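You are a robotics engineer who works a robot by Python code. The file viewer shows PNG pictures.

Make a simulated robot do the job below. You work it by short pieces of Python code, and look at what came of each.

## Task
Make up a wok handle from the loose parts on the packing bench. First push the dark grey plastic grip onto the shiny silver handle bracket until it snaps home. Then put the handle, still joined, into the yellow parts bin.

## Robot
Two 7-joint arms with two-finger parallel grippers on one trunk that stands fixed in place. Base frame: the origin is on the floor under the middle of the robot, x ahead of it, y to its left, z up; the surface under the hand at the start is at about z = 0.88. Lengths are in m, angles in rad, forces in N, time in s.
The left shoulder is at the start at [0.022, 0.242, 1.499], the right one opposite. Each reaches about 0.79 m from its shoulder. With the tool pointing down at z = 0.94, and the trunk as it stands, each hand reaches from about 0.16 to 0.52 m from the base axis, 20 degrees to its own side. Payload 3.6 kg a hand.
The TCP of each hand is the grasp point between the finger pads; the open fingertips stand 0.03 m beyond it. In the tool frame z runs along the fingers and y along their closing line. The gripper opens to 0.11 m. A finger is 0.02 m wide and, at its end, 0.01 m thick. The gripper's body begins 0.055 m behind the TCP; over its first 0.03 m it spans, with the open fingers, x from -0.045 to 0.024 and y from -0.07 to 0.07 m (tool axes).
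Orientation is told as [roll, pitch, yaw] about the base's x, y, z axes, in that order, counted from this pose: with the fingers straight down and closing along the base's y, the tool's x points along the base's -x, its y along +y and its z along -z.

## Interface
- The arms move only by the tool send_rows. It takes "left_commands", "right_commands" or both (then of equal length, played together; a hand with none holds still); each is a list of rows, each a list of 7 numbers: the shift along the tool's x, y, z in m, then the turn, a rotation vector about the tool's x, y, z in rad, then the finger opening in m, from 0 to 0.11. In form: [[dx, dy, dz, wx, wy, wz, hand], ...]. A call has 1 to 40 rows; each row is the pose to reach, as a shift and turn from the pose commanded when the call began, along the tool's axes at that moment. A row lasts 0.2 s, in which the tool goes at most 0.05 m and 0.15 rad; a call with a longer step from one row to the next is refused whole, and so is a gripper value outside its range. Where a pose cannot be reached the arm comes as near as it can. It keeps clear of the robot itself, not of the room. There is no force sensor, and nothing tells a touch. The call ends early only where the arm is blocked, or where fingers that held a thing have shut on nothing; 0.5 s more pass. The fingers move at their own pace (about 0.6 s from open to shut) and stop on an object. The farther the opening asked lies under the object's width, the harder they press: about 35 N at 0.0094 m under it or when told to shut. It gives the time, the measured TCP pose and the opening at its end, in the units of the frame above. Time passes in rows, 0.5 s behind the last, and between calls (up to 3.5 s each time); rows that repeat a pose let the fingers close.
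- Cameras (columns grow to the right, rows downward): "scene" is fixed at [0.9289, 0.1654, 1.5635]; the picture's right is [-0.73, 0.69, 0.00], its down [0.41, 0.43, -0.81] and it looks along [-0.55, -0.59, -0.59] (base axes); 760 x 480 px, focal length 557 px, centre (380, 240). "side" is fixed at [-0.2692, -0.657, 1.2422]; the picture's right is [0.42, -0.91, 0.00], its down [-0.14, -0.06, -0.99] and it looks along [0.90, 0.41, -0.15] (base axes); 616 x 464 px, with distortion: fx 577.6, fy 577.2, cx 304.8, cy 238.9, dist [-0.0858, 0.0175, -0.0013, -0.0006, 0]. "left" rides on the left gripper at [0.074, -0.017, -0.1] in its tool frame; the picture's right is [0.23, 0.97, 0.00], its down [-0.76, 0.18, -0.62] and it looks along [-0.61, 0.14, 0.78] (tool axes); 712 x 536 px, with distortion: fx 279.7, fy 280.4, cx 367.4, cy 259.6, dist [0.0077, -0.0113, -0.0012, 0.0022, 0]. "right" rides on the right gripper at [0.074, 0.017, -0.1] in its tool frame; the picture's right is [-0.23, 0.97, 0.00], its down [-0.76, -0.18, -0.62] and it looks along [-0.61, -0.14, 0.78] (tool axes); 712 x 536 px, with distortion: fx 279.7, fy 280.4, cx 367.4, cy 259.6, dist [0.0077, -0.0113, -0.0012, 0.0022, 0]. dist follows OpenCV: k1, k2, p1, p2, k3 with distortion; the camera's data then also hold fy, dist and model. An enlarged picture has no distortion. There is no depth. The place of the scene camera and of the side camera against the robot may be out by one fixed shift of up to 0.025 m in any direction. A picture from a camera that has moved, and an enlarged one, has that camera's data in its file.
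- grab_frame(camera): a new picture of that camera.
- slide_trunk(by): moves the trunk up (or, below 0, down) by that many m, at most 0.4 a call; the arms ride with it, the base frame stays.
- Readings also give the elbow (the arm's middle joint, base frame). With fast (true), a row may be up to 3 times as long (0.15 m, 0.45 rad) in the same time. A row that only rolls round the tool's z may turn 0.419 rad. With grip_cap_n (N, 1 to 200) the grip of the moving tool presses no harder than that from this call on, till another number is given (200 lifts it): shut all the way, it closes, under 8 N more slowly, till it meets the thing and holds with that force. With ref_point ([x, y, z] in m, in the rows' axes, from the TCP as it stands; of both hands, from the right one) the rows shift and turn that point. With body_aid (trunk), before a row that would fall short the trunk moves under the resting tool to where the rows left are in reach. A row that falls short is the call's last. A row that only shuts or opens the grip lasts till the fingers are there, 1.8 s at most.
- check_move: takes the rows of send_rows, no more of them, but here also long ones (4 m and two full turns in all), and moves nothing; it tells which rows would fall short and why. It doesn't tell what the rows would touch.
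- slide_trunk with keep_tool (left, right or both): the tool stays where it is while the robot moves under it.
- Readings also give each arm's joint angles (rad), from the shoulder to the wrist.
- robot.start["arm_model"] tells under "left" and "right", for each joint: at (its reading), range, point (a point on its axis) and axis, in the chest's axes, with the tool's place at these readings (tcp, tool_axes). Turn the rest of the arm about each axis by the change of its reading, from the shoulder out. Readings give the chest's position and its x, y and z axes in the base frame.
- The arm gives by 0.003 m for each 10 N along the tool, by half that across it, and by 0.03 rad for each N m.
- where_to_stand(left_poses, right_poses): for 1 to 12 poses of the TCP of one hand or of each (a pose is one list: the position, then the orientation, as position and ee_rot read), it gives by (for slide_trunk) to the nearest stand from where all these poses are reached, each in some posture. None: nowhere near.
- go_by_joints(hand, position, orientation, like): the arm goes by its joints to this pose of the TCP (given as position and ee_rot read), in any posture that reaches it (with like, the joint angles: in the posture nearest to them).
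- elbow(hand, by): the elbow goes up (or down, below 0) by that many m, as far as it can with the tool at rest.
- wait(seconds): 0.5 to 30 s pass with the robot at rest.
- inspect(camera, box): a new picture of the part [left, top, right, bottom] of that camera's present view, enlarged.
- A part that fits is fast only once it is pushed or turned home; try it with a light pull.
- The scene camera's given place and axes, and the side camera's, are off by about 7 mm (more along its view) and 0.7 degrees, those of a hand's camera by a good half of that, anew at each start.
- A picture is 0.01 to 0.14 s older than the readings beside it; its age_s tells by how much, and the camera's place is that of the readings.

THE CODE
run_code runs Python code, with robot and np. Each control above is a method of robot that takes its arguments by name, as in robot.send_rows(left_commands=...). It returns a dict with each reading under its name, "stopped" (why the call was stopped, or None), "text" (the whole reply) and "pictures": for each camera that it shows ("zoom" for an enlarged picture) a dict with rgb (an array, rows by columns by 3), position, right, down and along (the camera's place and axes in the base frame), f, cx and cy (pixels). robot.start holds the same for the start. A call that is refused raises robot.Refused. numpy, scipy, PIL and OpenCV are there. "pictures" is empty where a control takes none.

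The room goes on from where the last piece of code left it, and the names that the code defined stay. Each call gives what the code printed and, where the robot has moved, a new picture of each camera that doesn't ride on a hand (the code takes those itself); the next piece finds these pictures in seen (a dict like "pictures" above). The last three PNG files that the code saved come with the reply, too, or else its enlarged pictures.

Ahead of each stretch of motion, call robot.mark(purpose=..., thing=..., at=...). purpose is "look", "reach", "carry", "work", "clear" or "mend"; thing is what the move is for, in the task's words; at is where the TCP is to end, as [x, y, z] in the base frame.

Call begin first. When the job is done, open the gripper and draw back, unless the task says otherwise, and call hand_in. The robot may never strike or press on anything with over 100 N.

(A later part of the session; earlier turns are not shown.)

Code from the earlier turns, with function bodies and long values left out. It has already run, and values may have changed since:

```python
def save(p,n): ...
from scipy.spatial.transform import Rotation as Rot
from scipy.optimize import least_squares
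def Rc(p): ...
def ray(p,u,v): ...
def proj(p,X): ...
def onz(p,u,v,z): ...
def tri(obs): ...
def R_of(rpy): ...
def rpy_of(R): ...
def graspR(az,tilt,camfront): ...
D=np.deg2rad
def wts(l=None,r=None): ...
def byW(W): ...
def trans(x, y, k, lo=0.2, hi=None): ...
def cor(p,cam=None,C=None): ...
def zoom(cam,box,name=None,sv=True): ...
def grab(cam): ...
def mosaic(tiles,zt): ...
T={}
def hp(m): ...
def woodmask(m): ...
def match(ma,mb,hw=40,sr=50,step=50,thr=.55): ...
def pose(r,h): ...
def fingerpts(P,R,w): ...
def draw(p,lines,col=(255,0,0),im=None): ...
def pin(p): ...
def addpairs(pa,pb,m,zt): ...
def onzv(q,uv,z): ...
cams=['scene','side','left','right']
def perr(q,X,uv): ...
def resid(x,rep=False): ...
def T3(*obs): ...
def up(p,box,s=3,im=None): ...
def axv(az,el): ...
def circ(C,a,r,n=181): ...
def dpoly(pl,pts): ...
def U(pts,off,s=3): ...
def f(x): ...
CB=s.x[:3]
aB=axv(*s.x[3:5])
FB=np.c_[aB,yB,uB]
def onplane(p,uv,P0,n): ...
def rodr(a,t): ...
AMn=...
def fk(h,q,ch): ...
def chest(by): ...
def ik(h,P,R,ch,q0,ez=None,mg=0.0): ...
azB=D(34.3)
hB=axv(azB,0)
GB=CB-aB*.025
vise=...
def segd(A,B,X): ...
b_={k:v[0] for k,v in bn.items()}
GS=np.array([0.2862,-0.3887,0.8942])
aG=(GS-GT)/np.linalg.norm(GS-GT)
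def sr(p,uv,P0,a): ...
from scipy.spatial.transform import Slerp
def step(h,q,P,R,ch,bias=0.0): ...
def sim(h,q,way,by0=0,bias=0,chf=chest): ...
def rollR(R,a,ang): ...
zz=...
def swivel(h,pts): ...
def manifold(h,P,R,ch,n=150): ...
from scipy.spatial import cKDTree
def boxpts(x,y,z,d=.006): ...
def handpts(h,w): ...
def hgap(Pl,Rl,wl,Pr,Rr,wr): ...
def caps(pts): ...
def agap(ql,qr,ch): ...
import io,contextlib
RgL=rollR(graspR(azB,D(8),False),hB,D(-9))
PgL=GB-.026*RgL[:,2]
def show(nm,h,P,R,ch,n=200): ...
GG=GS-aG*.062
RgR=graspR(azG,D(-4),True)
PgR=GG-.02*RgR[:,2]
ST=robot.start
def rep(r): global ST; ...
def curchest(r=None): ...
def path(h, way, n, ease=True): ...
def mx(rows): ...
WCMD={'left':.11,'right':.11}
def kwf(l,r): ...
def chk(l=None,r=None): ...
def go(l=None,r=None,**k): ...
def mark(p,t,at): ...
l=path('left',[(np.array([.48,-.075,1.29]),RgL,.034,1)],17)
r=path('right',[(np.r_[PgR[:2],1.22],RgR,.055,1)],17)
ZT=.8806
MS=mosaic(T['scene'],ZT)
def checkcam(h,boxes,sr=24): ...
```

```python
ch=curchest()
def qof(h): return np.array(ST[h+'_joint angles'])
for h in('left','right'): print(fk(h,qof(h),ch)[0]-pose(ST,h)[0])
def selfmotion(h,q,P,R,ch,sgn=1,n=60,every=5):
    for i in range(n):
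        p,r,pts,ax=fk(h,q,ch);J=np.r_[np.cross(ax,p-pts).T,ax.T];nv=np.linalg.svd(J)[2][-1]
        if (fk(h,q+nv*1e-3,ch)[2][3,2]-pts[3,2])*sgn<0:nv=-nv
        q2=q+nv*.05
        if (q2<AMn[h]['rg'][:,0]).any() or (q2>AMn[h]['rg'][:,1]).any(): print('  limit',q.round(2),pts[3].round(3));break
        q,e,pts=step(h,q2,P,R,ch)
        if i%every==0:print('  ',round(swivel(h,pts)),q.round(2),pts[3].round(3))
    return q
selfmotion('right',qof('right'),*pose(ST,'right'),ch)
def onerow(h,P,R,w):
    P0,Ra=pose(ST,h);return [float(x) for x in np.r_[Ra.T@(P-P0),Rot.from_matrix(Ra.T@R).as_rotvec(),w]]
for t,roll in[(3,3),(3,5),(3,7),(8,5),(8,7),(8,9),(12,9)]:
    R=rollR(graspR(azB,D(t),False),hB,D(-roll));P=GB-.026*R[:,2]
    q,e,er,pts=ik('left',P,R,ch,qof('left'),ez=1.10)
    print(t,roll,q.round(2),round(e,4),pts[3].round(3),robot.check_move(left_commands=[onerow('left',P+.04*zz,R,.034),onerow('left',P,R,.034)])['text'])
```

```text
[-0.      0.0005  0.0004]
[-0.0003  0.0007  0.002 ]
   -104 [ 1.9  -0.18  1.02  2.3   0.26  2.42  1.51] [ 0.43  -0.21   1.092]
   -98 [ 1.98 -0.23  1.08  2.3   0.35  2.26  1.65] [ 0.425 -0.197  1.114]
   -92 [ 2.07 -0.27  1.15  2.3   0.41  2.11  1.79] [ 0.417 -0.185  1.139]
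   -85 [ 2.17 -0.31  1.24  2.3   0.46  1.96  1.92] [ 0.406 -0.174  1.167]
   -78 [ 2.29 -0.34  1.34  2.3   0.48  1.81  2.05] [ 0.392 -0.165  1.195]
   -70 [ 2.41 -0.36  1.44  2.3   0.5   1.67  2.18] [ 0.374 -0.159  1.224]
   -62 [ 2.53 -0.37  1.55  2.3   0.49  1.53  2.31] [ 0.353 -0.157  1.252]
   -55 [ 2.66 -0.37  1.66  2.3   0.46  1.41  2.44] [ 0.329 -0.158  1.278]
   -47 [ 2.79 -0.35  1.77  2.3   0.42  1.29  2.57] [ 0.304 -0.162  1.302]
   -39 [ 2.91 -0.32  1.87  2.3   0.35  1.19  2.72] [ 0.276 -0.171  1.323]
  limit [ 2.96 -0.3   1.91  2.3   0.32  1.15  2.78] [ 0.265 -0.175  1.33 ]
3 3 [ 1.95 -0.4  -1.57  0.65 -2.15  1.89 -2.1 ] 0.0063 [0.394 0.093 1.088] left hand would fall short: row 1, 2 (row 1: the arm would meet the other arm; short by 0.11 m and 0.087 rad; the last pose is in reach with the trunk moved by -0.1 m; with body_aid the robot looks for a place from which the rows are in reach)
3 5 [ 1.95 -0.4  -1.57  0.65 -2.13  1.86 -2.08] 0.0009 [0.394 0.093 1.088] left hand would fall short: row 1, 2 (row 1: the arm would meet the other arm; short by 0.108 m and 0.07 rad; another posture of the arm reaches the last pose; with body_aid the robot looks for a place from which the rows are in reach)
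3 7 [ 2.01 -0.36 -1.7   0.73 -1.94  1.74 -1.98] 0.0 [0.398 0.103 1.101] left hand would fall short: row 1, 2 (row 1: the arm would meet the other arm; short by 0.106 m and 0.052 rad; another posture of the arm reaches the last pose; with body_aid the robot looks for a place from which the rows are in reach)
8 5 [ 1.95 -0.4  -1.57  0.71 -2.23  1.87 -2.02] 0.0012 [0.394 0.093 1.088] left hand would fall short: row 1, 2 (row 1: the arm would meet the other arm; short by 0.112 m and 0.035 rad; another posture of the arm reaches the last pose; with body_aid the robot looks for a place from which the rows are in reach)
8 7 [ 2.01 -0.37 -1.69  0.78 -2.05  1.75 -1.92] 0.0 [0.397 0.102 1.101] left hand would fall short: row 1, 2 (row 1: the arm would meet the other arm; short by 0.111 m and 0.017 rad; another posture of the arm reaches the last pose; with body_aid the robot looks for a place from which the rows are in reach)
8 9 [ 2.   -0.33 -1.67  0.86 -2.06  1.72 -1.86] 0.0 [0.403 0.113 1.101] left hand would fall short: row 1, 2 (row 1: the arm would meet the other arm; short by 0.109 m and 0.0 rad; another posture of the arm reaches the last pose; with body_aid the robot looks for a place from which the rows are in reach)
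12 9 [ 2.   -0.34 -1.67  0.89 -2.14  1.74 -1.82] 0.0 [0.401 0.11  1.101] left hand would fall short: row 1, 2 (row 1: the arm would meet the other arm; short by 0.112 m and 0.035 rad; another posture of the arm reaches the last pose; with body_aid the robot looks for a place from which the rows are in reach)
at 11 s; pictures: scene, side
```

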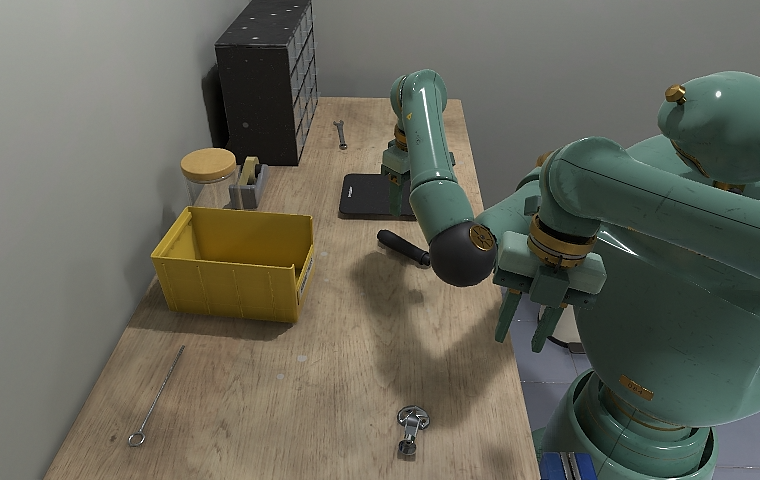

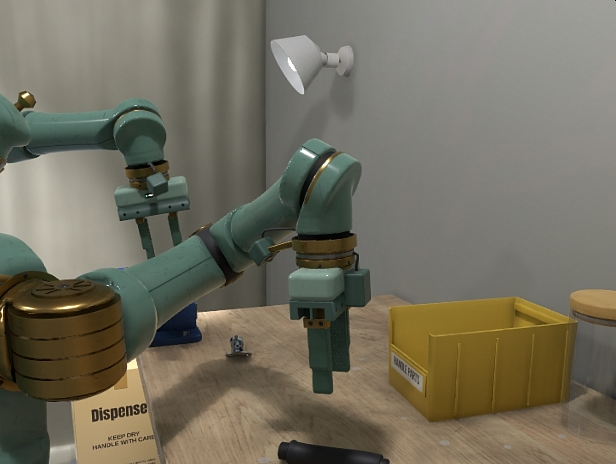

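```python
qs=[qof('right')]
with contextlib.redirect_stdout(io.StringIO()):
    for i in range(9): qs.append(selfmotion('right',qs[-1],*pose(ST,'right'),ch,n=5))
def gapLH(P,R,qr,w=.034):
    B,rb=caps(fk('right',qr,ch)[2]);return (cKDTree(handpts('left',w)@R.T+P).query(B)[0]-rb).min()
RgL=rollR(graspR(azB,D(5),False),hB,D(-7.5));PgL=GB-.026*RgL[:,2]
for P in [pose(ST,'left')[0],[.55,-.085,1.03],[.57,-.09,1.0],[.58,-.10,.99],[.58,-.12,.98],PgL+.05*zz]:
    P=np.array(P);print(P,np.array([gapLH(P,RgL,q) for q in qs]).round(3),robot.check_move(left_commands=[onerow('left',P,RgL,.034)])['text'])
```

```text
[ 0.4801 -0.0746  1.0903] [ 0.041  0.02  -0.009 -0.039 -0.051 -0.043 -0.017  0.017  0.051  0.083] every row is in reach
[ 0.55  -0.085  1.03 ] [ 0.004 -0.005 -0.009 -0.008  0.008  0.035  0.068  0.102  0.132  0.165] every row is in reach
[ 0.57 -0.09  1.  ] [0.011 0.006 0.003 0.015 0.038 0.069 0.098 0.125 0.158 0.192] every row is in reach
[ 0.58 -0.1   0.99] [0.013 0.007 0.009 0.024 0.05  0.082 0.106 0.135 0.167 0.202] every row is in reach
[ 0.58 -0.12  0.98] [ 0.    -0.004  0.005  0.027  0.056  0.077  0.103  0.134  0.167  0.202] left hand would fall short: row 1 (row 1: the arm would meet the other arm; short by 0.069 m and 0.035 rad; another posture of the arm reaches the last pose; with body_aid the robot looks for a place from which the rows are in reach)
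[ 0.5783 -0.1517  0.9652] [-0.017 -0.009  0.011  0.04   0.052  0.073  0.102  0.134  0.169  0.202] left hand would fall short: row 1 (row 1: the arm would meet the other arm; short by 0.099 m and 0.035 rad; another posture of the arm reaches the last pose; with body_aid the robot looks for a place from which the rows are in reach)
at 11 s; pictures: scene, side
```

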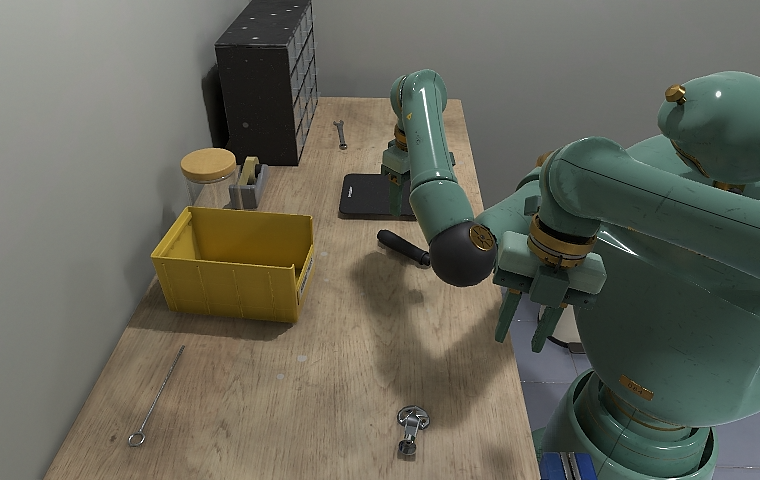

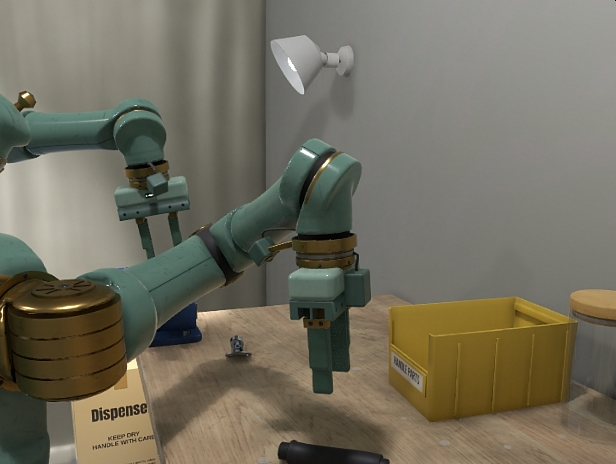

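```python
P=np.array([.59,-.075,.99]);print(np.array([gapLH(P,RgL,q) for q in qs]).round(3), cKDTree(handpts('left',.034)@RgL.T+P).query(vise)[0].min())
l=path('left',[(np.array([.55,-.072,1.06]),Slerp([0,1],Rot.from_matrix([pose(ST,'left')[1],RgL]))(.5).as_matrix(),.034,1),(P,RgL,.034,1)],8)
if chk(l):
    mark('reach','shiny silver handle bracket',PgL);go(l)
    if not ST['stopped']: rep(robot.elbow(hand='right',by=0.2))
```

```text
[0.035 0.03  0.03  0.041 0.063 0.092 0.124 0.151 0.184 0.218] 0.043868135871096996
[(np.float64(0.028), np.float64(0.011))] every row is in reach
stopped None
clock 13.6
left_position [0.5901, -0.0736, 0.9915]
left_ee_rot [-0.131, -0.092, 0.614]
left_grip_width 0.0339
left_joint angles [2.251, -0.106, -1.815, 1.038, -1.712, 1.707, -1.958]
left_elbow [0.4054, 0.182, 1.1727]
right_position [0.2926, -0.4497, 1.0182]
right_ee_rot [-0.001, -0.073, -1.489]
right_grip_width 0.0559
right_joint angles [1.895, -0.176, 1.004, 2.302, 0.239, 2.447, 1.478]
right_elbow [0.4309, -0.2098, 1.0888]
left joints allow a turn about the tool's z of [1.047, -5.061]
trunk travel left (down, up) [-0.177, 0.586]
chest position [0.1005, -0.0004, 1.066]
chest axes [[0.961, 0.0, -0.2767], [0.0, 1.0, 0.0001], [0.2767, -0.0001, 0.961]]
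stopped None
clock 15.2
left_position [0.5894, -0.0735, 0.9916]
left_ee_rot [-0.131, -0.092, 0.614]
left_grip_width 0.0339
left_joint angles [2.26, -0.105, -1.813, 1.042, -1.71, 1.712, -1.958]
left_elbow [0.4051, 0.1801, 1.1718]
right_position [0.2903, -0.4481, 1.0188]
right_ee_rot [0.001, -0.073, -1.489]
right_grip_width 0.0559
right_joint angles [2.726, -0.363, 1.696, 2.3, 0.428, 1.37, 2.492]
right_elbow [0.319, -0.1579, 1.2889]
trunk travel left (down, up) [-0.177, 0.586]
chest position [0.1006, -0.0007, 1.0637]
chest axes [[0.9603, 0.0001, -0.279], [0.0, 1.0, 0.0001], [0.279, -0.0001, 0.9603]]
at 15 s; pictures: scene, side
```

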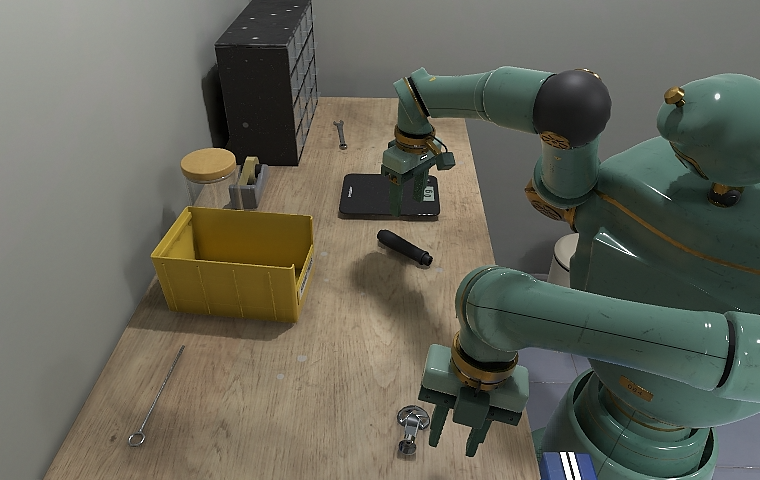

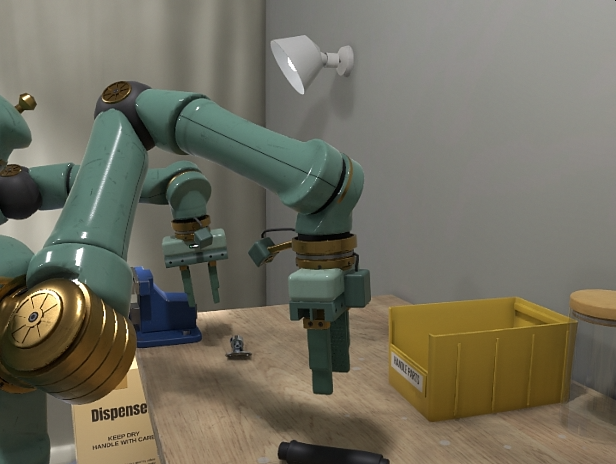

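```python
c1=checkcam('right',[[200,0,560,270]]);c2=checkcam('left',[[60,0,420,270]])
def brlines(C,F):
    a=F[:,0];L=[circ(C,a,.0125),circ(C-a*.0107,a,.0125)]
    for s in(-1,1):L.append(np.array([[-.0125,s*.008,.0072],[-.051,s*.0092,.0075],[-.0426,s*.009,-.003],[-.012,s*.008,-.0095]])@F.T+C)
    return L
def grlines(S_,a): return [circ(S_-a*s,a,r) for s,r in[(0,.0102),(.0115,.0102),(.0145,.0145),(.119,.0143),(.127,.0107)]]
save(np.hstack([draw(c1[0][0],grlines(GS,aG)),draw(c2[0][0],brlines(CB,FB))]),'a.png')
for t,roll in[(3,5),(3,6),(5,6.5),(5,7.5),(8,9)]:
    R=rollR(graspR(azB,D(t),False),hB,D(-roll));P=GB-.026*R[:,2]
    print(t,roll,(handpts('left',.03)@R.T+P)[:,2].min()-ZT,robot.check_move(left_commands=[onerow('left',P+.04*zz,R,.034),onerow('left',P,R,.034)],right_commands=[onerow('right',PgR+.04*zz,RgR,.05),onerow('right',PgR,RgR,.05)])['text'])
```

```text
right 69 shift mm [-0.9652  0.2858] cam err [-0.5112  0.2563 -0.3056 -0.4269  1.6858  0.2705] tcp err [-0.6428  0.2142 -0.2506] res 0.03940417975992205
left 21 shift mm [-1.2719 -0.9127] cam err [-1.2163 -0.3624  0.6294 -0.6002  1.2388 -1.5063] tcp err [-1.2586 -0.5153  0.5205] res 0.05878155757935649
3 5 0.002244386022335454 left hand would fall short: row 1 (row 1: joint 2 at its end (1 is at the shoulder); short by 0.007 m and 0.0 rad; another posture of the arm reaches the last pose; with body_aid the robot looks for a place from which the rows are in reach)
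3 6 0.0018176255274588993 every row is in reach
5 6.5 0.0012687660698990078 every row is in reach
5 7.5 0.0008460210080674102 every row is in reach
8 9 -0.0002737976158357913 every row is in reach
at 15 s; pictures: scene, side, a.png
```

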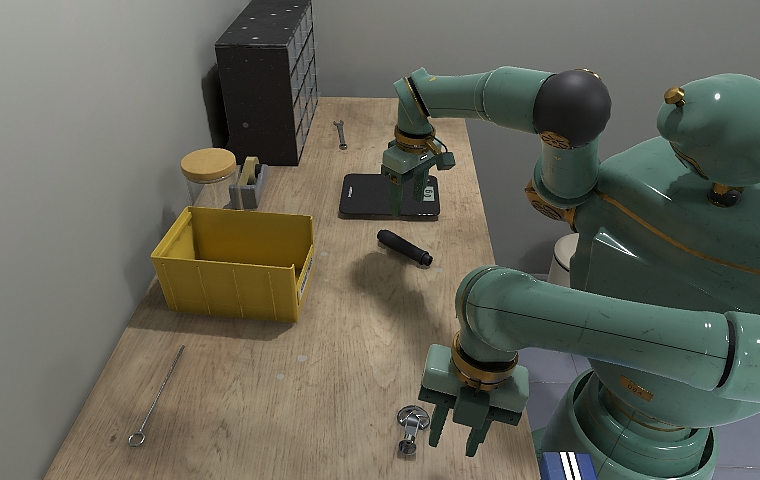

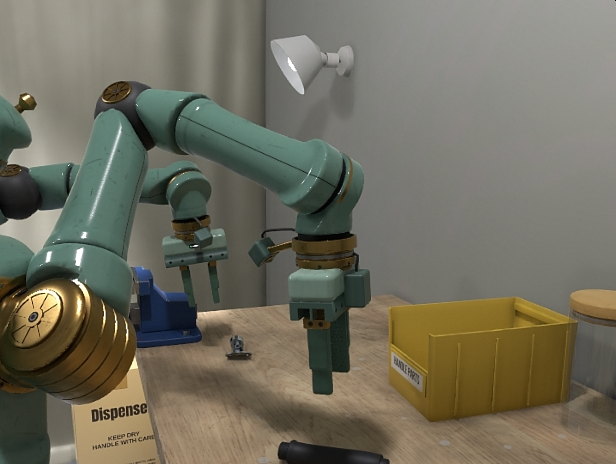

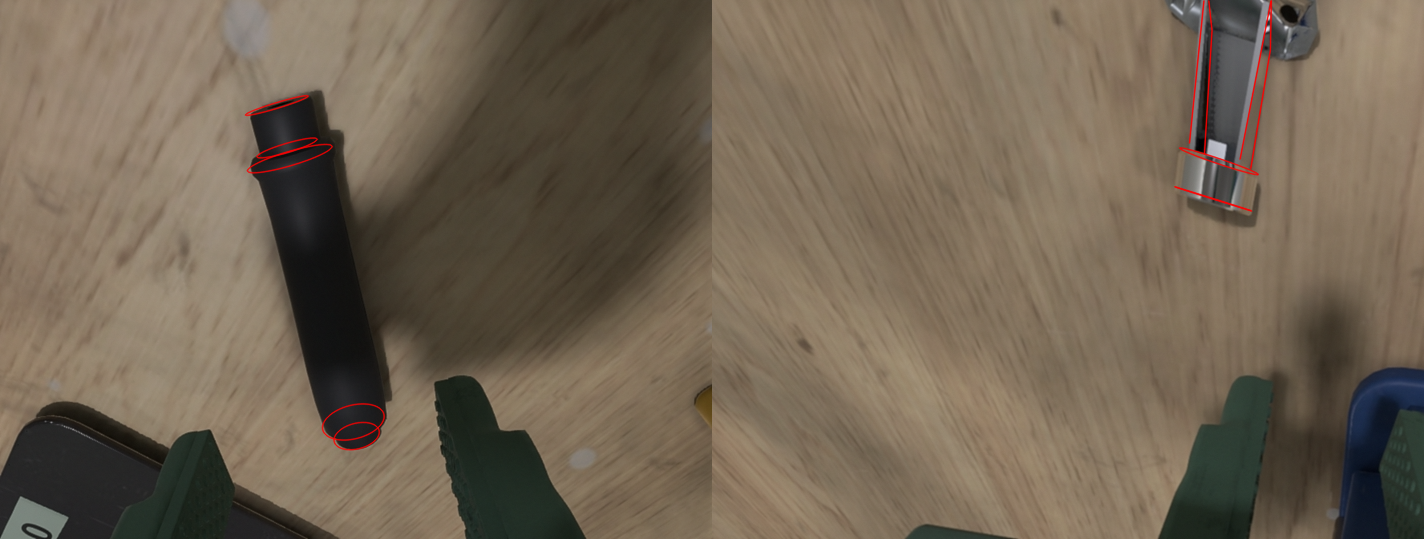

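```python
GB=CB-aB*.0275
RgL=rollR(graspR(azB,D(4),False),hB,D(-6.7));PgL=GB-.0268*RgL[:,2]
print((handpts('left',.03)@RgL.T+PgL)[:,2].min()-ZT,(handpts('right',.05)@RgR.T+PgR)[:,2].min()-ZT)
l=path('left',[(PgL-.04*RgL[:,2]+np.array([0,.008,0]),RgL,.030,1.6),(PgL-.02*RgL[:,2],RgL,.030,1)],9)
r=path('right',[(PgR+.015*zz,RgR,.046,1)],9)
if chk(l,r):
    mark('reach','shiny silver handle bracket and dark grey plastic grip',PgL);go(l,r)
    print(pose(ST,'left')[0]-(PgL-.02*RgL[:,2]),pose(ST,'right')[0]-(PgR+.015*zz))
    c1=checkcam('right',[[100,0,600,376]]);c2=checkcam('left',[[100,0,600,376]])
    def zat(cam,X,half):
        p=grab(cam);u,v=proj(cor(p),X)[0];hh,ww=p['rgb'].shape[:2];hv=half*hh/ww
        u=np.clip(u,half,ww-half);v=np.clip(v,hv,hh-hv);return zoom(cam,[u-half,v-hv,u+half,v+hv])
    pl=zat('left',GB,110);pr=zat('right',GG,190)
    save(np.hstack([draw(pr,grlines(GS,aG)),draw(pl,brlines(CB,FB))]),'a.png')
    ps=zat('scene',GB+.01*zz,64);pd=zat('side',GB+.01*zz,52);fp=fingerpts(*pose(ST,'left'),ST['left_grip_width'])
    save(np.hstack([draw(ps,fp)[:460],draw(pd,fp)[:460]]),'b.png')
```

```text
0.0014469821010897332 0.003511209035020557
[(np.float64(0.0209), np.float64(0.008)), (np.float64(0.0157), np.float64(0.001))] every row is in reach
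stopped None
clock 18.2
left_position [0.5741, -0.1508, 0.9337]
left_ee_rot [-0.114, -0.063, 0.606]
left_grip_width 0.0309
left_joint angles [2.131, -0.375, -1.841, 0.754, -1.712, 1.689, -1.963]
left_elbow [0.3922, 0.1001, 1.1255]
right_position [0.2925, -0.4493, 0.9311]
right_ee_rot [-0.002, -0.068, -1.498]
right_grip_width 0.0466
right_joint angles [2.512, -0.274, 1.801, 2.421, 0.836, 1.218, 2.321]
right_elbow [0.3705, -0.1838, 1.2434]
left joints allow a turn about the tool's z of [1.047, -5.061]
right joints allow a turn about the tool's z of [1.745, -5.76]
trunk travel left (down, up) [-0.177, 0.586]
chest position [0.102, -0.0002, 1.0631]
chest axes [[0.9601, 0.0001, -0.2798], [0.0, 1.0, 0.0002], [0.2798, -0.0002, 0.9601]]
[-0.0002  0.0011 -0.0015] [ 0.0015 -0.0002  0.0014]
right 46 shift mm [-0.9926 -0.2178] cam err [-1.2446  0.372   1.2589  0.3692  1.0317  1.1604] tcp err [-1.2463  0.3895  1.2439] res 0.05958324616120447
left 60 shift mm [-1.1169 -1.4301] cam err [-1.6196 -0.9738  1.2764 -1.794   2.1859 -0.3885] tcp err [-1.8177 -1.1763  1.0523] res 0.053826755042341023
at 18 s; pictures: scene, side, a.png, b.png
```

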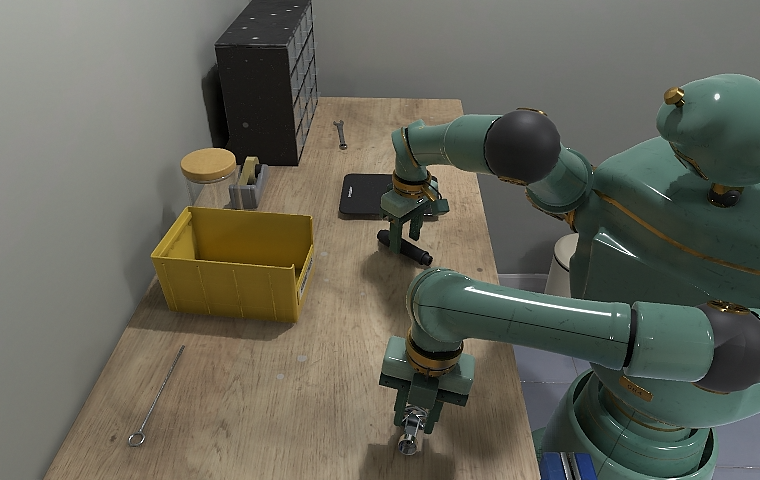

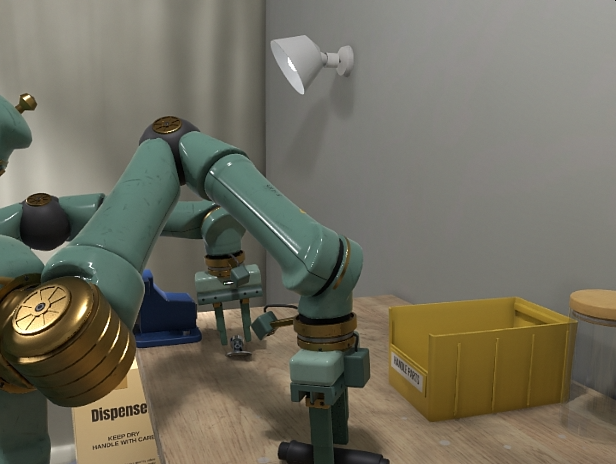

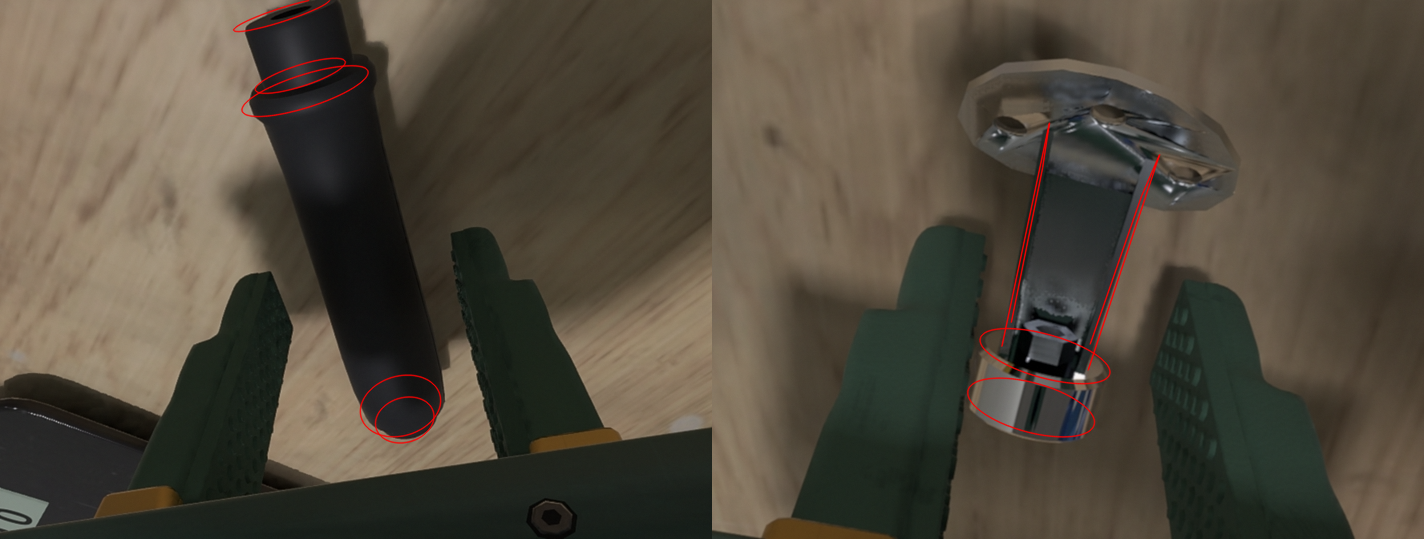

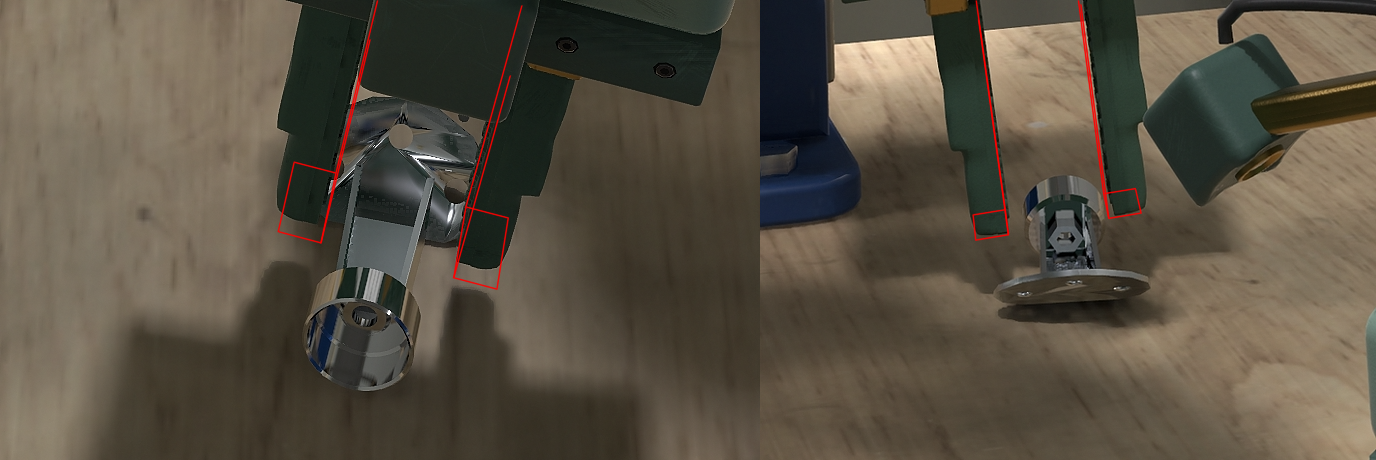

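```python
eL=np.array([-1.8,-1.2,1.0])*1e-3;eR=np.array([-1.2,.4,1.2])*1e-3
l=path('left',[(PgL-eL,RgL,.030,1)],4);r=path('right',[(PgR-eR,RgR,.046,1)],4)
for wl,wr in[(.026,.039),(.020,.032),(.014,.025),(0,0),(0,0)]:
    l.append(l[-1][:6]+[wl]);r.append(r[-1][:6]+[wr])
if chk(l,r):
    go(l,r)
    pl=zat('left',GB,110);pr=zat('right',GG,190)
    save(np.hstack([draw(pr,grlines(GS,aG)),draw(pl,brlines(CB,FB))]),'a.png')
    ps=zat('scene',GB+.01*zz,64);pd=zat('side',GB+.01*zz,52)
    save(np.hstack([ps['rgb'][:460],pd['rgb'][:460]]),'b.png')
```

```text
[(np.float64(0.0069), np.float64(0.002)), (np.float64(0.0061), np.float64(0.003))] every row is in reach
stopped None
clock 21.2
left_position [0.5778, -0.1529, 0.9167]
left_ee_rot [-0.115, -0.07, 0.607]
left_grip_width 0.0171
left_joint angles [2.093, -0.387, -1.857, 0.731, -1.724, 1.658, -1.958]
left_elbow [0.3934, 0.0955, 1.1162]
right_position [0.2914, -0.4502, 0.9142]
right_ee_rot [-0.006, -0.066, -1.489]
right_grip_width 0.0275
right_joint angles [2.491, -0.246, 1.845, 2.431, 0.913, 1.176, 2.292]
right_elbow [0.3712, -0.1924, 1.2346]
left joints allow a turn about the tool's z of [1.047, -5.061]
right joints allow a turn about the tool's z of [1.745, -5.76]
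trunk travel left (down, up) [-0.177, 0.586]
chest position [0.1019, -0.0001, 1.0627]
chest axes [[0.96, 0.0001, -0.2801], [0.0, 1.0, 0.0001], [0.2801, -0.0001, 0.96]]
at 21 s; pictures: scene, side, a.png, b.png
```

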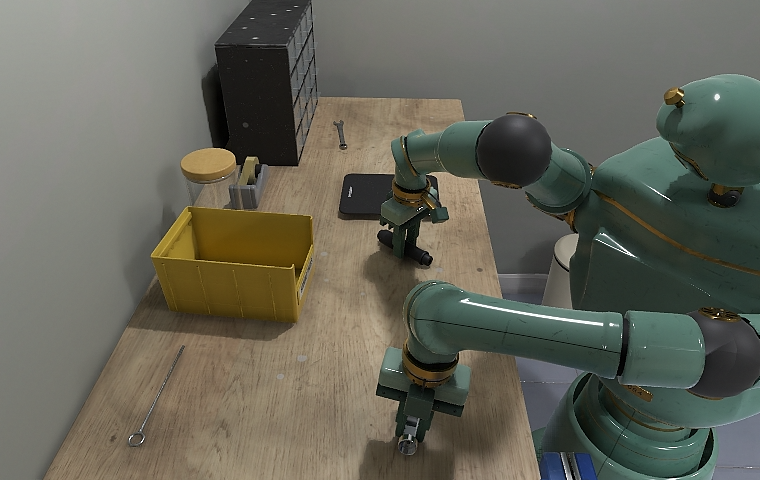

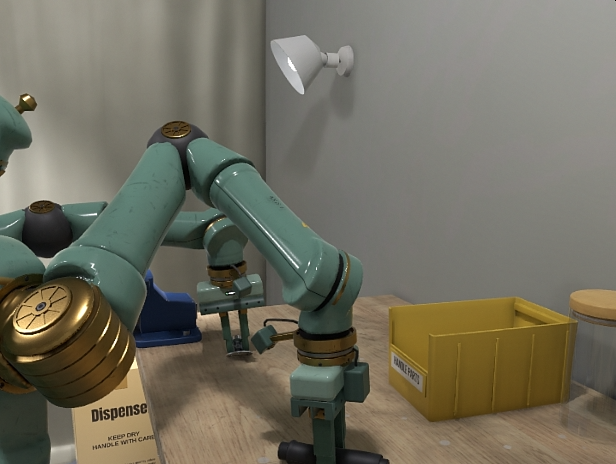

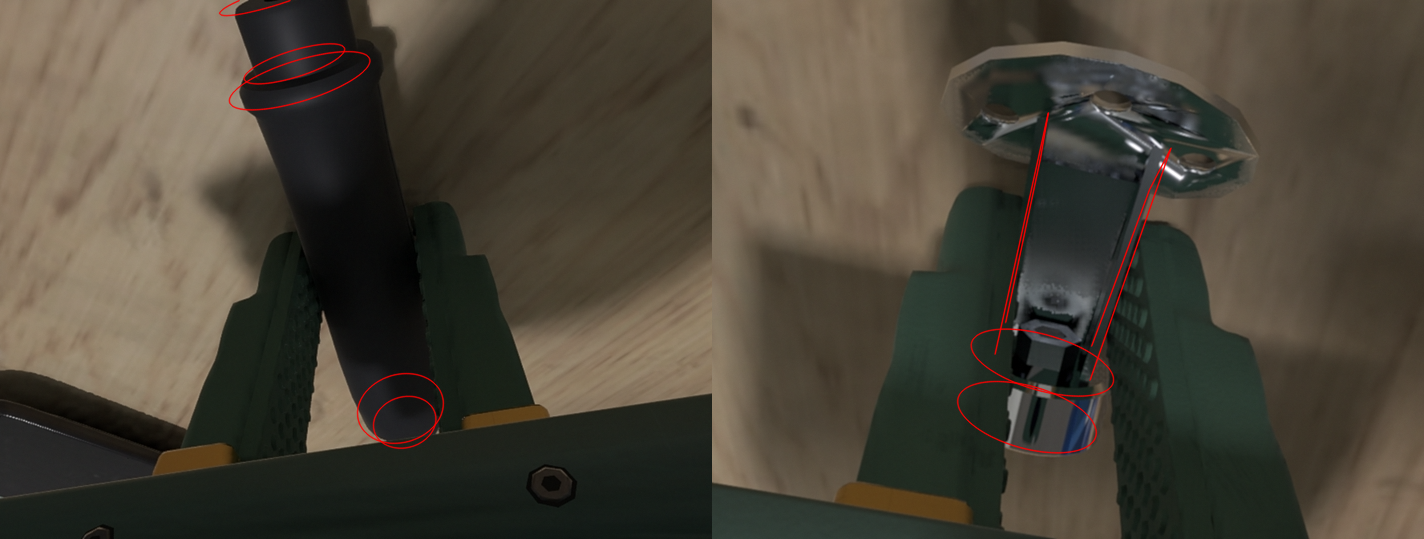

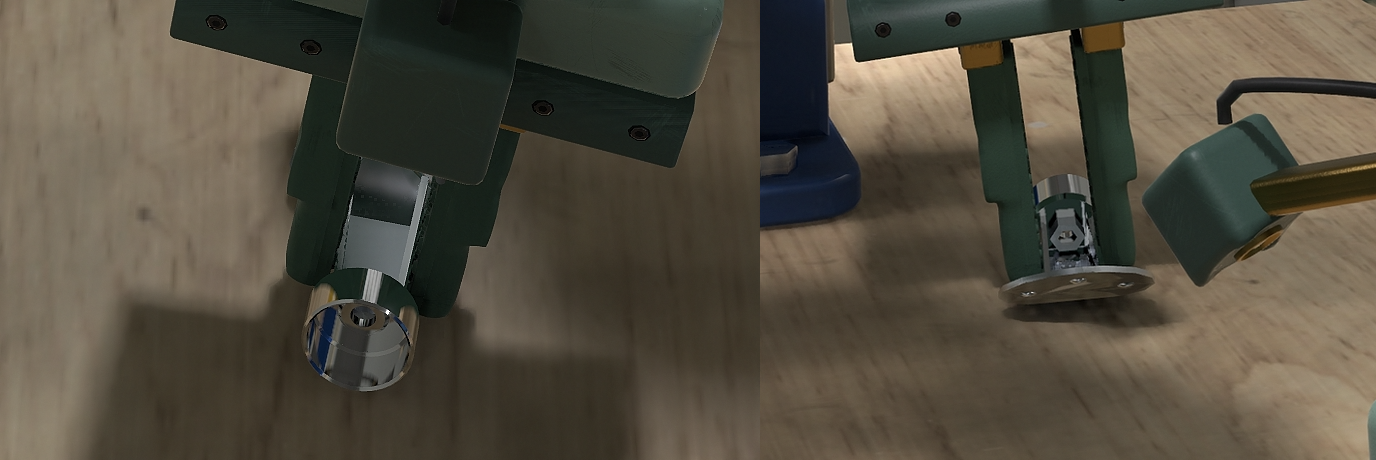

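```python
ch=curchest();PL,RL=pose(ST,'left');PR,RR=pose(ST,'right')
cL=RL.T@(CB-PL-eL);aL=RL.T@aB;cL[1]=0;aL[1]=0;aL/=np.linalg.norm(aL)
cR=RR.T@(GS-PR-eR);aR=RR.T@aG;cR[1]=0;aR[1]=0;aR/=np.linalg.norm(aR);print(cL,aL,cR,aR)
def frame(a,u):
    a=a/np.linalg.norm(a);u=u-a*(u@a);u/=np.linalg.norm(u);return np.c_[a,np.cross(u,a),u]
def asm(az,fl,fr,J,gap,el=0):
    ac=axv(D(az),D(el));F=frame(ac,zz)
    Rl=rollR(F,ac,D(-fl))@frame(aL,-zz).T;Rr=rollR(frame(-ac,zz),ac,D(fr))@frame(aR,-zz).T
    return J-Rl@cL,Rl,J+ac*gap-Rr@cR,Rr
def simrows(h,rows,bias=.05):
    q=qof(h);P0,Ra,_,_=fk(h,q,ch);out=[];me=0
    for r in rows:
        q,e,pts=step(h,q,P0+Ra@r[:3],Ra@Rot.from_rotvec(r[3:6]).as_matrix(),ch,bias);out.append(q);me=max(me,e)
    return out,me
def mid(A,B,t): return Slerp([0,1],Rot.from_matrix([A,B]))(t).as_matrix()
def carry(az,fl,fr,J,gap,el=0,n=22):
    Pl,Rl,Pr,Rr=asm(az,fl,fr,J,gap,el)
    l=path('left',[(PL+np.array([-.004,.006,.03]),RL,0,.2),((PL+Pl)/2+np.array([0,.01,.035]),mid(RL,Rl,.5),0,.4),(Pl,Rl,0,.4)],n)
    r=path('right',[(PR+np.array([.005,0,.04]),RR,0,.2),(np.array([Pr[0]-.06,-.425,Pr[2]+.005]),mid(RR,Rr,.62),0,.48),(Pr,Rr,0,.32)],n)
    return l,r
for az,fl,fr,J in[(0,65,28,[.48,-.30,1.04]),(-10,65,28,[.48,-.30,1.04]),(0,72,22,[.47,-.31,1.05]),(-8,75,18,[.47,-.32,1.05]),(0,60,32,[.46,-.29,1.02])]:
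    J=np.array(J);Pl,Rl,Pr,Rr=asm(az,fl,fr,J,-.02);l,r=carry(az,fl,fr,J,-.02)
    ql,el_=simrows('left',l);qr,er_=simrows('right',r)
    print(az,fl,fr,J,'hgap',round(hgap(Pl,Rl,.017,Pr,Rr,.0275),3),agap(ql[-1],qr[-1],ch),round(el_,4),round(er_,4))
    print('  ',ql[-1].round(2),fk('left',ql[-1],ch)[2][[3,5]].round(2).ravel(),qr[-1].round(2),fk('right',qr[-1],ch)[2][[3,5]].round(2).ravel());chk(l,r)
```

```text
[-0.0279  0.      0.0234] [-0.9781  0.     -0.208 ] [0.0625 0.     0.0171] [ 0.9984  0.     -0.0566]
0 65 28 [ 0.48 -0.3   1.04] hgap 0.026 [0.075 0.025 0.131] 0.0001 0.0
   [ 1.88 -0.14 -1.36  1.27 -1.29  0.85 -2.28] [ 0.43  0.17  1.07  0.5  -0.1   1.13] [ 2.54 -0.38  1.95  1.63  0.32  2.39  1.18] [ 0.36 -0.15  1.24  0.51 -0.4   1.23]
[(np.float64(0.023), np.float64(0.116)), (np.float64(0.0384), np.float64(0.145))] every row is in reach
-10 65 28 [ 0.48 -0.3   1.04] hgap 0.026 [0.093 0.036 0.131] 0.0001 0.0
   [ 1.86 -0.21 -1.3   1.07 -1.19  1.12 -2.66] [ 0.42  0.15  1.07  0.53 -0.11  1.13] [ 2.52 -0.4   1.88  1.7   0.4   2.37  1.3 ] [ 0.36 -0.15  1.23  0.49 -0.4   1.23]
[(np.float64(0.0225), np.float64(0.125)), (np.float64(0.038), np.float64(0.13))] every row is in reach
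0 72 22 [ 0.47 -0.31  1.05] hgap 0.028 [0.093 0.042 0.133] 0.0001 0.0
   [ 1.82 -0.14 -1.33  1.33 -1.3   0.73 -2.27] [ 0.43  0.17  1.05  0.49 -0.11  1.12] [ 2.61 -0.4   1.97  1.66  0.32  2.24  1.28] [ 0.35 -0.14  1.25  0.5  -0.39  1.25]
[(np.float64(0.0247), np.float64(0.125)), (np.float64(0.0379), np.float64(0.143))] every row is in reach
-8 75 18 [ 0.47 -0.32  1.05] hgap 0.026 [0.126 0.073 0.131] 0.0001 0.0
   [ 1.74 -0.22 -1.24  1.15 -1.19  0.94 -2.64] [ 0.42  0.15  1.03  0.52 -0.12  1.11] [ 2.66 -0.4   2.    1.68  0.39  2.07  1.51] [ 0.34 -0.14  1.26  0.49 -0.39  1.25]
[(np.float64(0.0249), np.float64(0.136)), (np.float64(0.0377), np.float64(0.129))] every row is in reach
0 60 32 [ 0.46 -0.29  1.02] hgap 0.024 [0.068 0.023 0.13 ] 0.0001 0.0
   [ 1.92 -0.11 -1.42  1.37 -1.33  0.85 -2.16] [ 0.43  0.18  1.08  0.48 -0.1   1.13] [ 2.56 -0.38  2.01  1.76  0.35  2.34  1.14] [ 0.36 -0.15  1.24  0.49 -0.4   1.2 ]
[(np.float64(0.0228), np.float64(0.109)), (np.float64(0.0326), np.float64(0.147))] every row is in reach
at 21 s; pictures: scene, side
```

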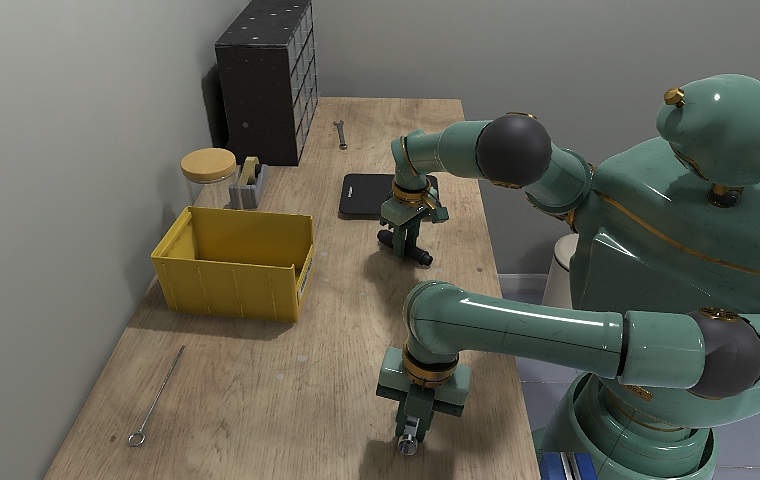

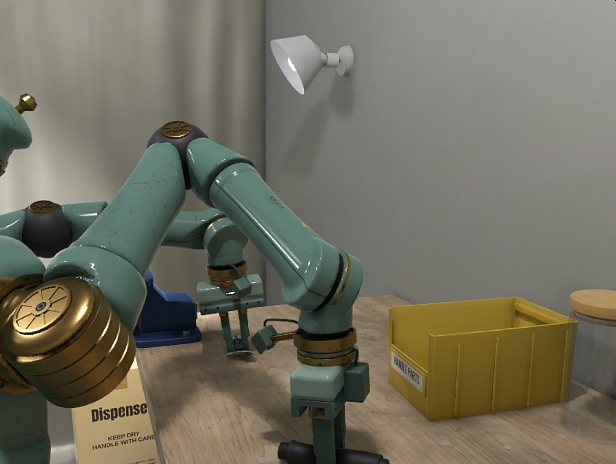

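```python
def partpts(h):
    if h=='right': return np.vstack([circ(cR-aR*s,aR+np.array([0,1e-6,0]),.0105 if s<.011 else .015,16) for s in np.arange(0,.128,.005)])
    F=frame(aL,-zz);return np.vstack([circ(cL-aL*s,aL,.0125,16) for s in(0,.006,.012)]+[boxpts((-.066,-.04),(-.024,.024),(-.004,.021))@F.T+cL])
bins=np.vstack([np.linspace(b_[a],b_[b],30)-zz*d for a,b in[('fl','bl'),('bl','br'),('br','fr'),('fl','fl_in'),('fr','fr_in')] for d in np.arange(0,.12,.008)]+[np.linspace(b_['fl'],b_['fr'],30)-zz*d for d in np.arange(.055,.12,.008)])
binT=cKDTree(bins)
def rowposes(h,rows):
    P0,Ra=pose(ST,h);return [(P0+Ra@r[:3],Ra@Rot.from_rotvec(r[3:6]).as_matrix()) for r in rows]
def audit(l,r):
    HL=np.vstack([handpts('left',.017),partpts('left')]);HR=np.vstack([handpts('right',.0275),partpts('right')]);g=[];gb=[]
    for (Pl,Rl),(Pr,Rr) in zip(rowposes('left',l),rowposes('right',r)):
        g.append(cKDTree(HL@Rl.T+Pl).query(HR@Rr.T+Pr)[0].min());gb.append(binT.query(HR@Rr.T+Pr)[0].min())
    print(' hands',np.round(g,3)[8:]);print(' bin',np.min(gb).round(3))
    for bias in(0,.03):
        ql,_=simrows('left',l,bias);qr,_=simrows('right',r,bias)
        print(' vise',min(segd(*fk('left',q,ch)[2][[3,5]],vise) for q in ql).round(3),fk('left',ql[-1],ch)[2][3],ql[-1].round(2),qr[-1].round(2))
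for az,fl,fr,J in[(-8,70,22,[.47,-.33,1.06]),(-5,68,23,[.45,-.33,1.07]),(-5,65,26,[.45,-.335,1.06])]:
    J=np.array(J);l,r=carry(az,fl,fr,J,.02,n=23);print(az,fl,fr,J);audit(l,r)
    Pl,Rl,Pr,Rr=asm(az,fl,fr,J,-.04);chk(l+[l[-1]],r+[onerow('right',Pr,Rr,0)])
```

```text
-8 70 22 [ 0.47 -0.33  1.06]
 hands [0.189 0.17  0.151 0.14  0.13  0.106 0.087 0.071 0.054 0.041 0.026 0.012 0.012 0.016 0.02 ]
 bin 0.04
 vise 0.097 [0.4103 0.123  1.0451] [ 1.77 -0.3  -1.15  1.05 -1.38  1.09 -2.58] [ 2.82 -0.11  2.37  1.46  0.26  1.82  1.89]
 vise 0.103 [0.4128 0.1287 1.06  ] [ 1.83 -0.28 -1.24  1.05 -1.22  1.02 -2.6 ] [ 2.55 -0.28  1.94  1.46  0.37  2.25  1.48]
[(np.float64(0.025), np.float64(0.124)), (np.float64(0.06), np.float64(0.125))] every row is in reach
-5 68 23 [ 0.45 -0.33  1.07]
 hands [0.191 0.173 0.154 0.142 0.135 0.11  0.088 0.069 0.053 0.04  0.026 0.011 0.01  0.015 0.02 ]
 bin 0.045
 vise 0.11 [0.4139 0.1314 1.0548] [ 1.81 -0.27 -1.17  1.19 -1.46  1.01 -2.35] [ 2.88 -0.1   2.39  1.51  0.21  1.84  1.83]
 vise 0.119 [0.4158 0.1382 1.0741] [ 1.88 -0.25 -1.28  1.19 -1.28  0.92 -2.37] [ 2.62 -0.29  1.97  1.51  0.3   2.27  1.4 ]
[(np.float64(0.0271), np.float64(0.119)), (np.float64(0.06), np.float64(0.13))] every row is in reach
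-5 65 26 [ 0.45  -0.335  1.06 ]
 hands [0.191 0.172 0.153 0.139 0.131 0.106 0.083 0.066 0.049 0.037 0.024 0.01  0.01  0.015 0.02 ]
 bin 0.041
 vise 0.114 [0.4107 0.1234 1.0613] [ 1.83 -0.3  -1.2   1.14 -1.46  1.04 -2.35] [ 2.88 -0.05  2.41  1.51  0.22  1.83  1.82]
 vise 0.124 [0.4122 0.1294 1.0802] [ 1.9  -0.28 -1.3   1.14 -1.29  0.96 -2.38] [ 2.62 -0.24  2.    1.51  0.32  2.25  1.39]
[(np.float64(0.0269), np.float64(0.116)), (np.float64(0.06), np.float64(0.132))] every row is in reach
at 21 s; pictures: scene, side
```

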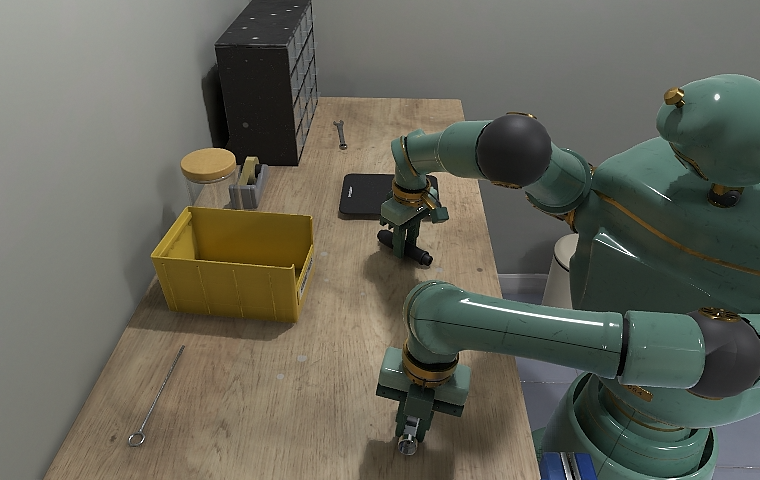

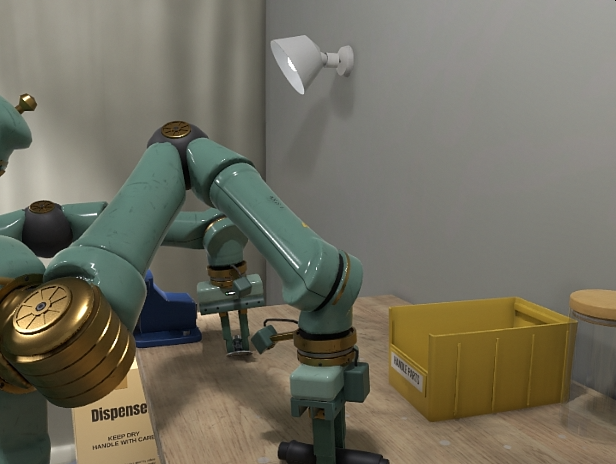

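```python
AZ,FLd,FRd,J=-5,67,24,np.array([.455,-.33,1.06])
Pl,Rl,Pr,Rr=asm(AZ,FLd,FRd,J,.02);n=23
l=path('left',[(PL+np.array([-.004,.006,.03]),RL,0,.2),((PL+Pl)/2+np.array([-.01,.015,.035]),mid(RL,Rl,.5),0,.4),(Pl,Rl,0,.4)],n)
r=path('right',[(PR+np.array([.005,0,.04]),RR,0,.2),(np.array([Pr[0]-.025,-.405,Pr[2]+.002]),mid(RR,Rr,.68),0,.5),(Pr,Rr,0,.3)],n)
audit(l,r)
if chk(l,r):
    mark('carry','dark grey plastic grip to the shiny silver handle bracket',Pr);go(l,r)
    def look(X,hs=(64,52,60,90)):
        return {c:zat(c,X,h) for c,h in zip(cams,hs)}
    V=look(J+.01*axv(D(AZ),0))
    def sheet(ims,name):
        H=max(i.shape[0] for i in ims);save(np.hstack([np.pad(i,((0,H-i.shape[0]),(0,0),(0,0))) for i in ims]),name)
    sheet([V['scene']['rgb'],V['side']['rgb']],'a.png');sheet([V['left']['rgb'],V['right']['rgb']],'b.png')
```

```text
hands [0.184 0.16  0.137 0.127 0.111 0.093 0.078 0.062 0.05  0.035 0.021 0.014 0.015 0.018 0.02 ]
 bin 0.036
 vise 0.107 [0.4133 0.1301 1.0527] [ 1.8  -0.28 -1.18  1.16 -1.46  1.02 -2.37] [ 2.86 -0.09  2.4   1.51  0.24  1.83  1.83]
 vise 0.115 [0.4154 0.1364 1.0715] [ 1.87 -0.25 -1.29  1.16 -1.28  0.94 -2.4 ] [ 2.6  -0.27  1.99  1.51  0.33  2.25  1.41]
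[(np.float64(0.027), np.float64(0.118)), (np.float64(0.0468), np.float64(0.138))] every row is in reach
stopped None
clock 26.4
left_position [0.4351, -0.3032, 1.0699]
left_ee_rot [-1.179, 0.077, -0.282]
left_grip_width 0.0171
left_joint angles [1.794, -0.281, -1.187, 1.159, -1.459, 1.021, -2.382]
left_elbow [0.4128, 0.1289, 1.0506]
right_position [0.5341, -0.3452, 1.0789]
right_ee_rot [0.417, -0.057, -0.107]
right_grip_width 0.0275
right_joint angles [2.726, -0.215, 2.169, 1.518, 0.321, 2.04, 1.595]
right_elbow [0.3327, -0.1988, 1.2846]
left joints allow a turn about the tool's z of [0.524, -6.283]
right joints allow a turn about the tool's z of [1.745, -4.887]
trunk travel left (down, up) [-0.177, 0.586]
chest position [0.102, -0.0002, 1.0636]
chest axes [[0.9602, 0.0001, -0.2794], [0.0, 1.0, 0.0002], [0.2794, -0.0002, 0.9602]]
at 26 s; pictures: scene, side, a.png, b.png
```

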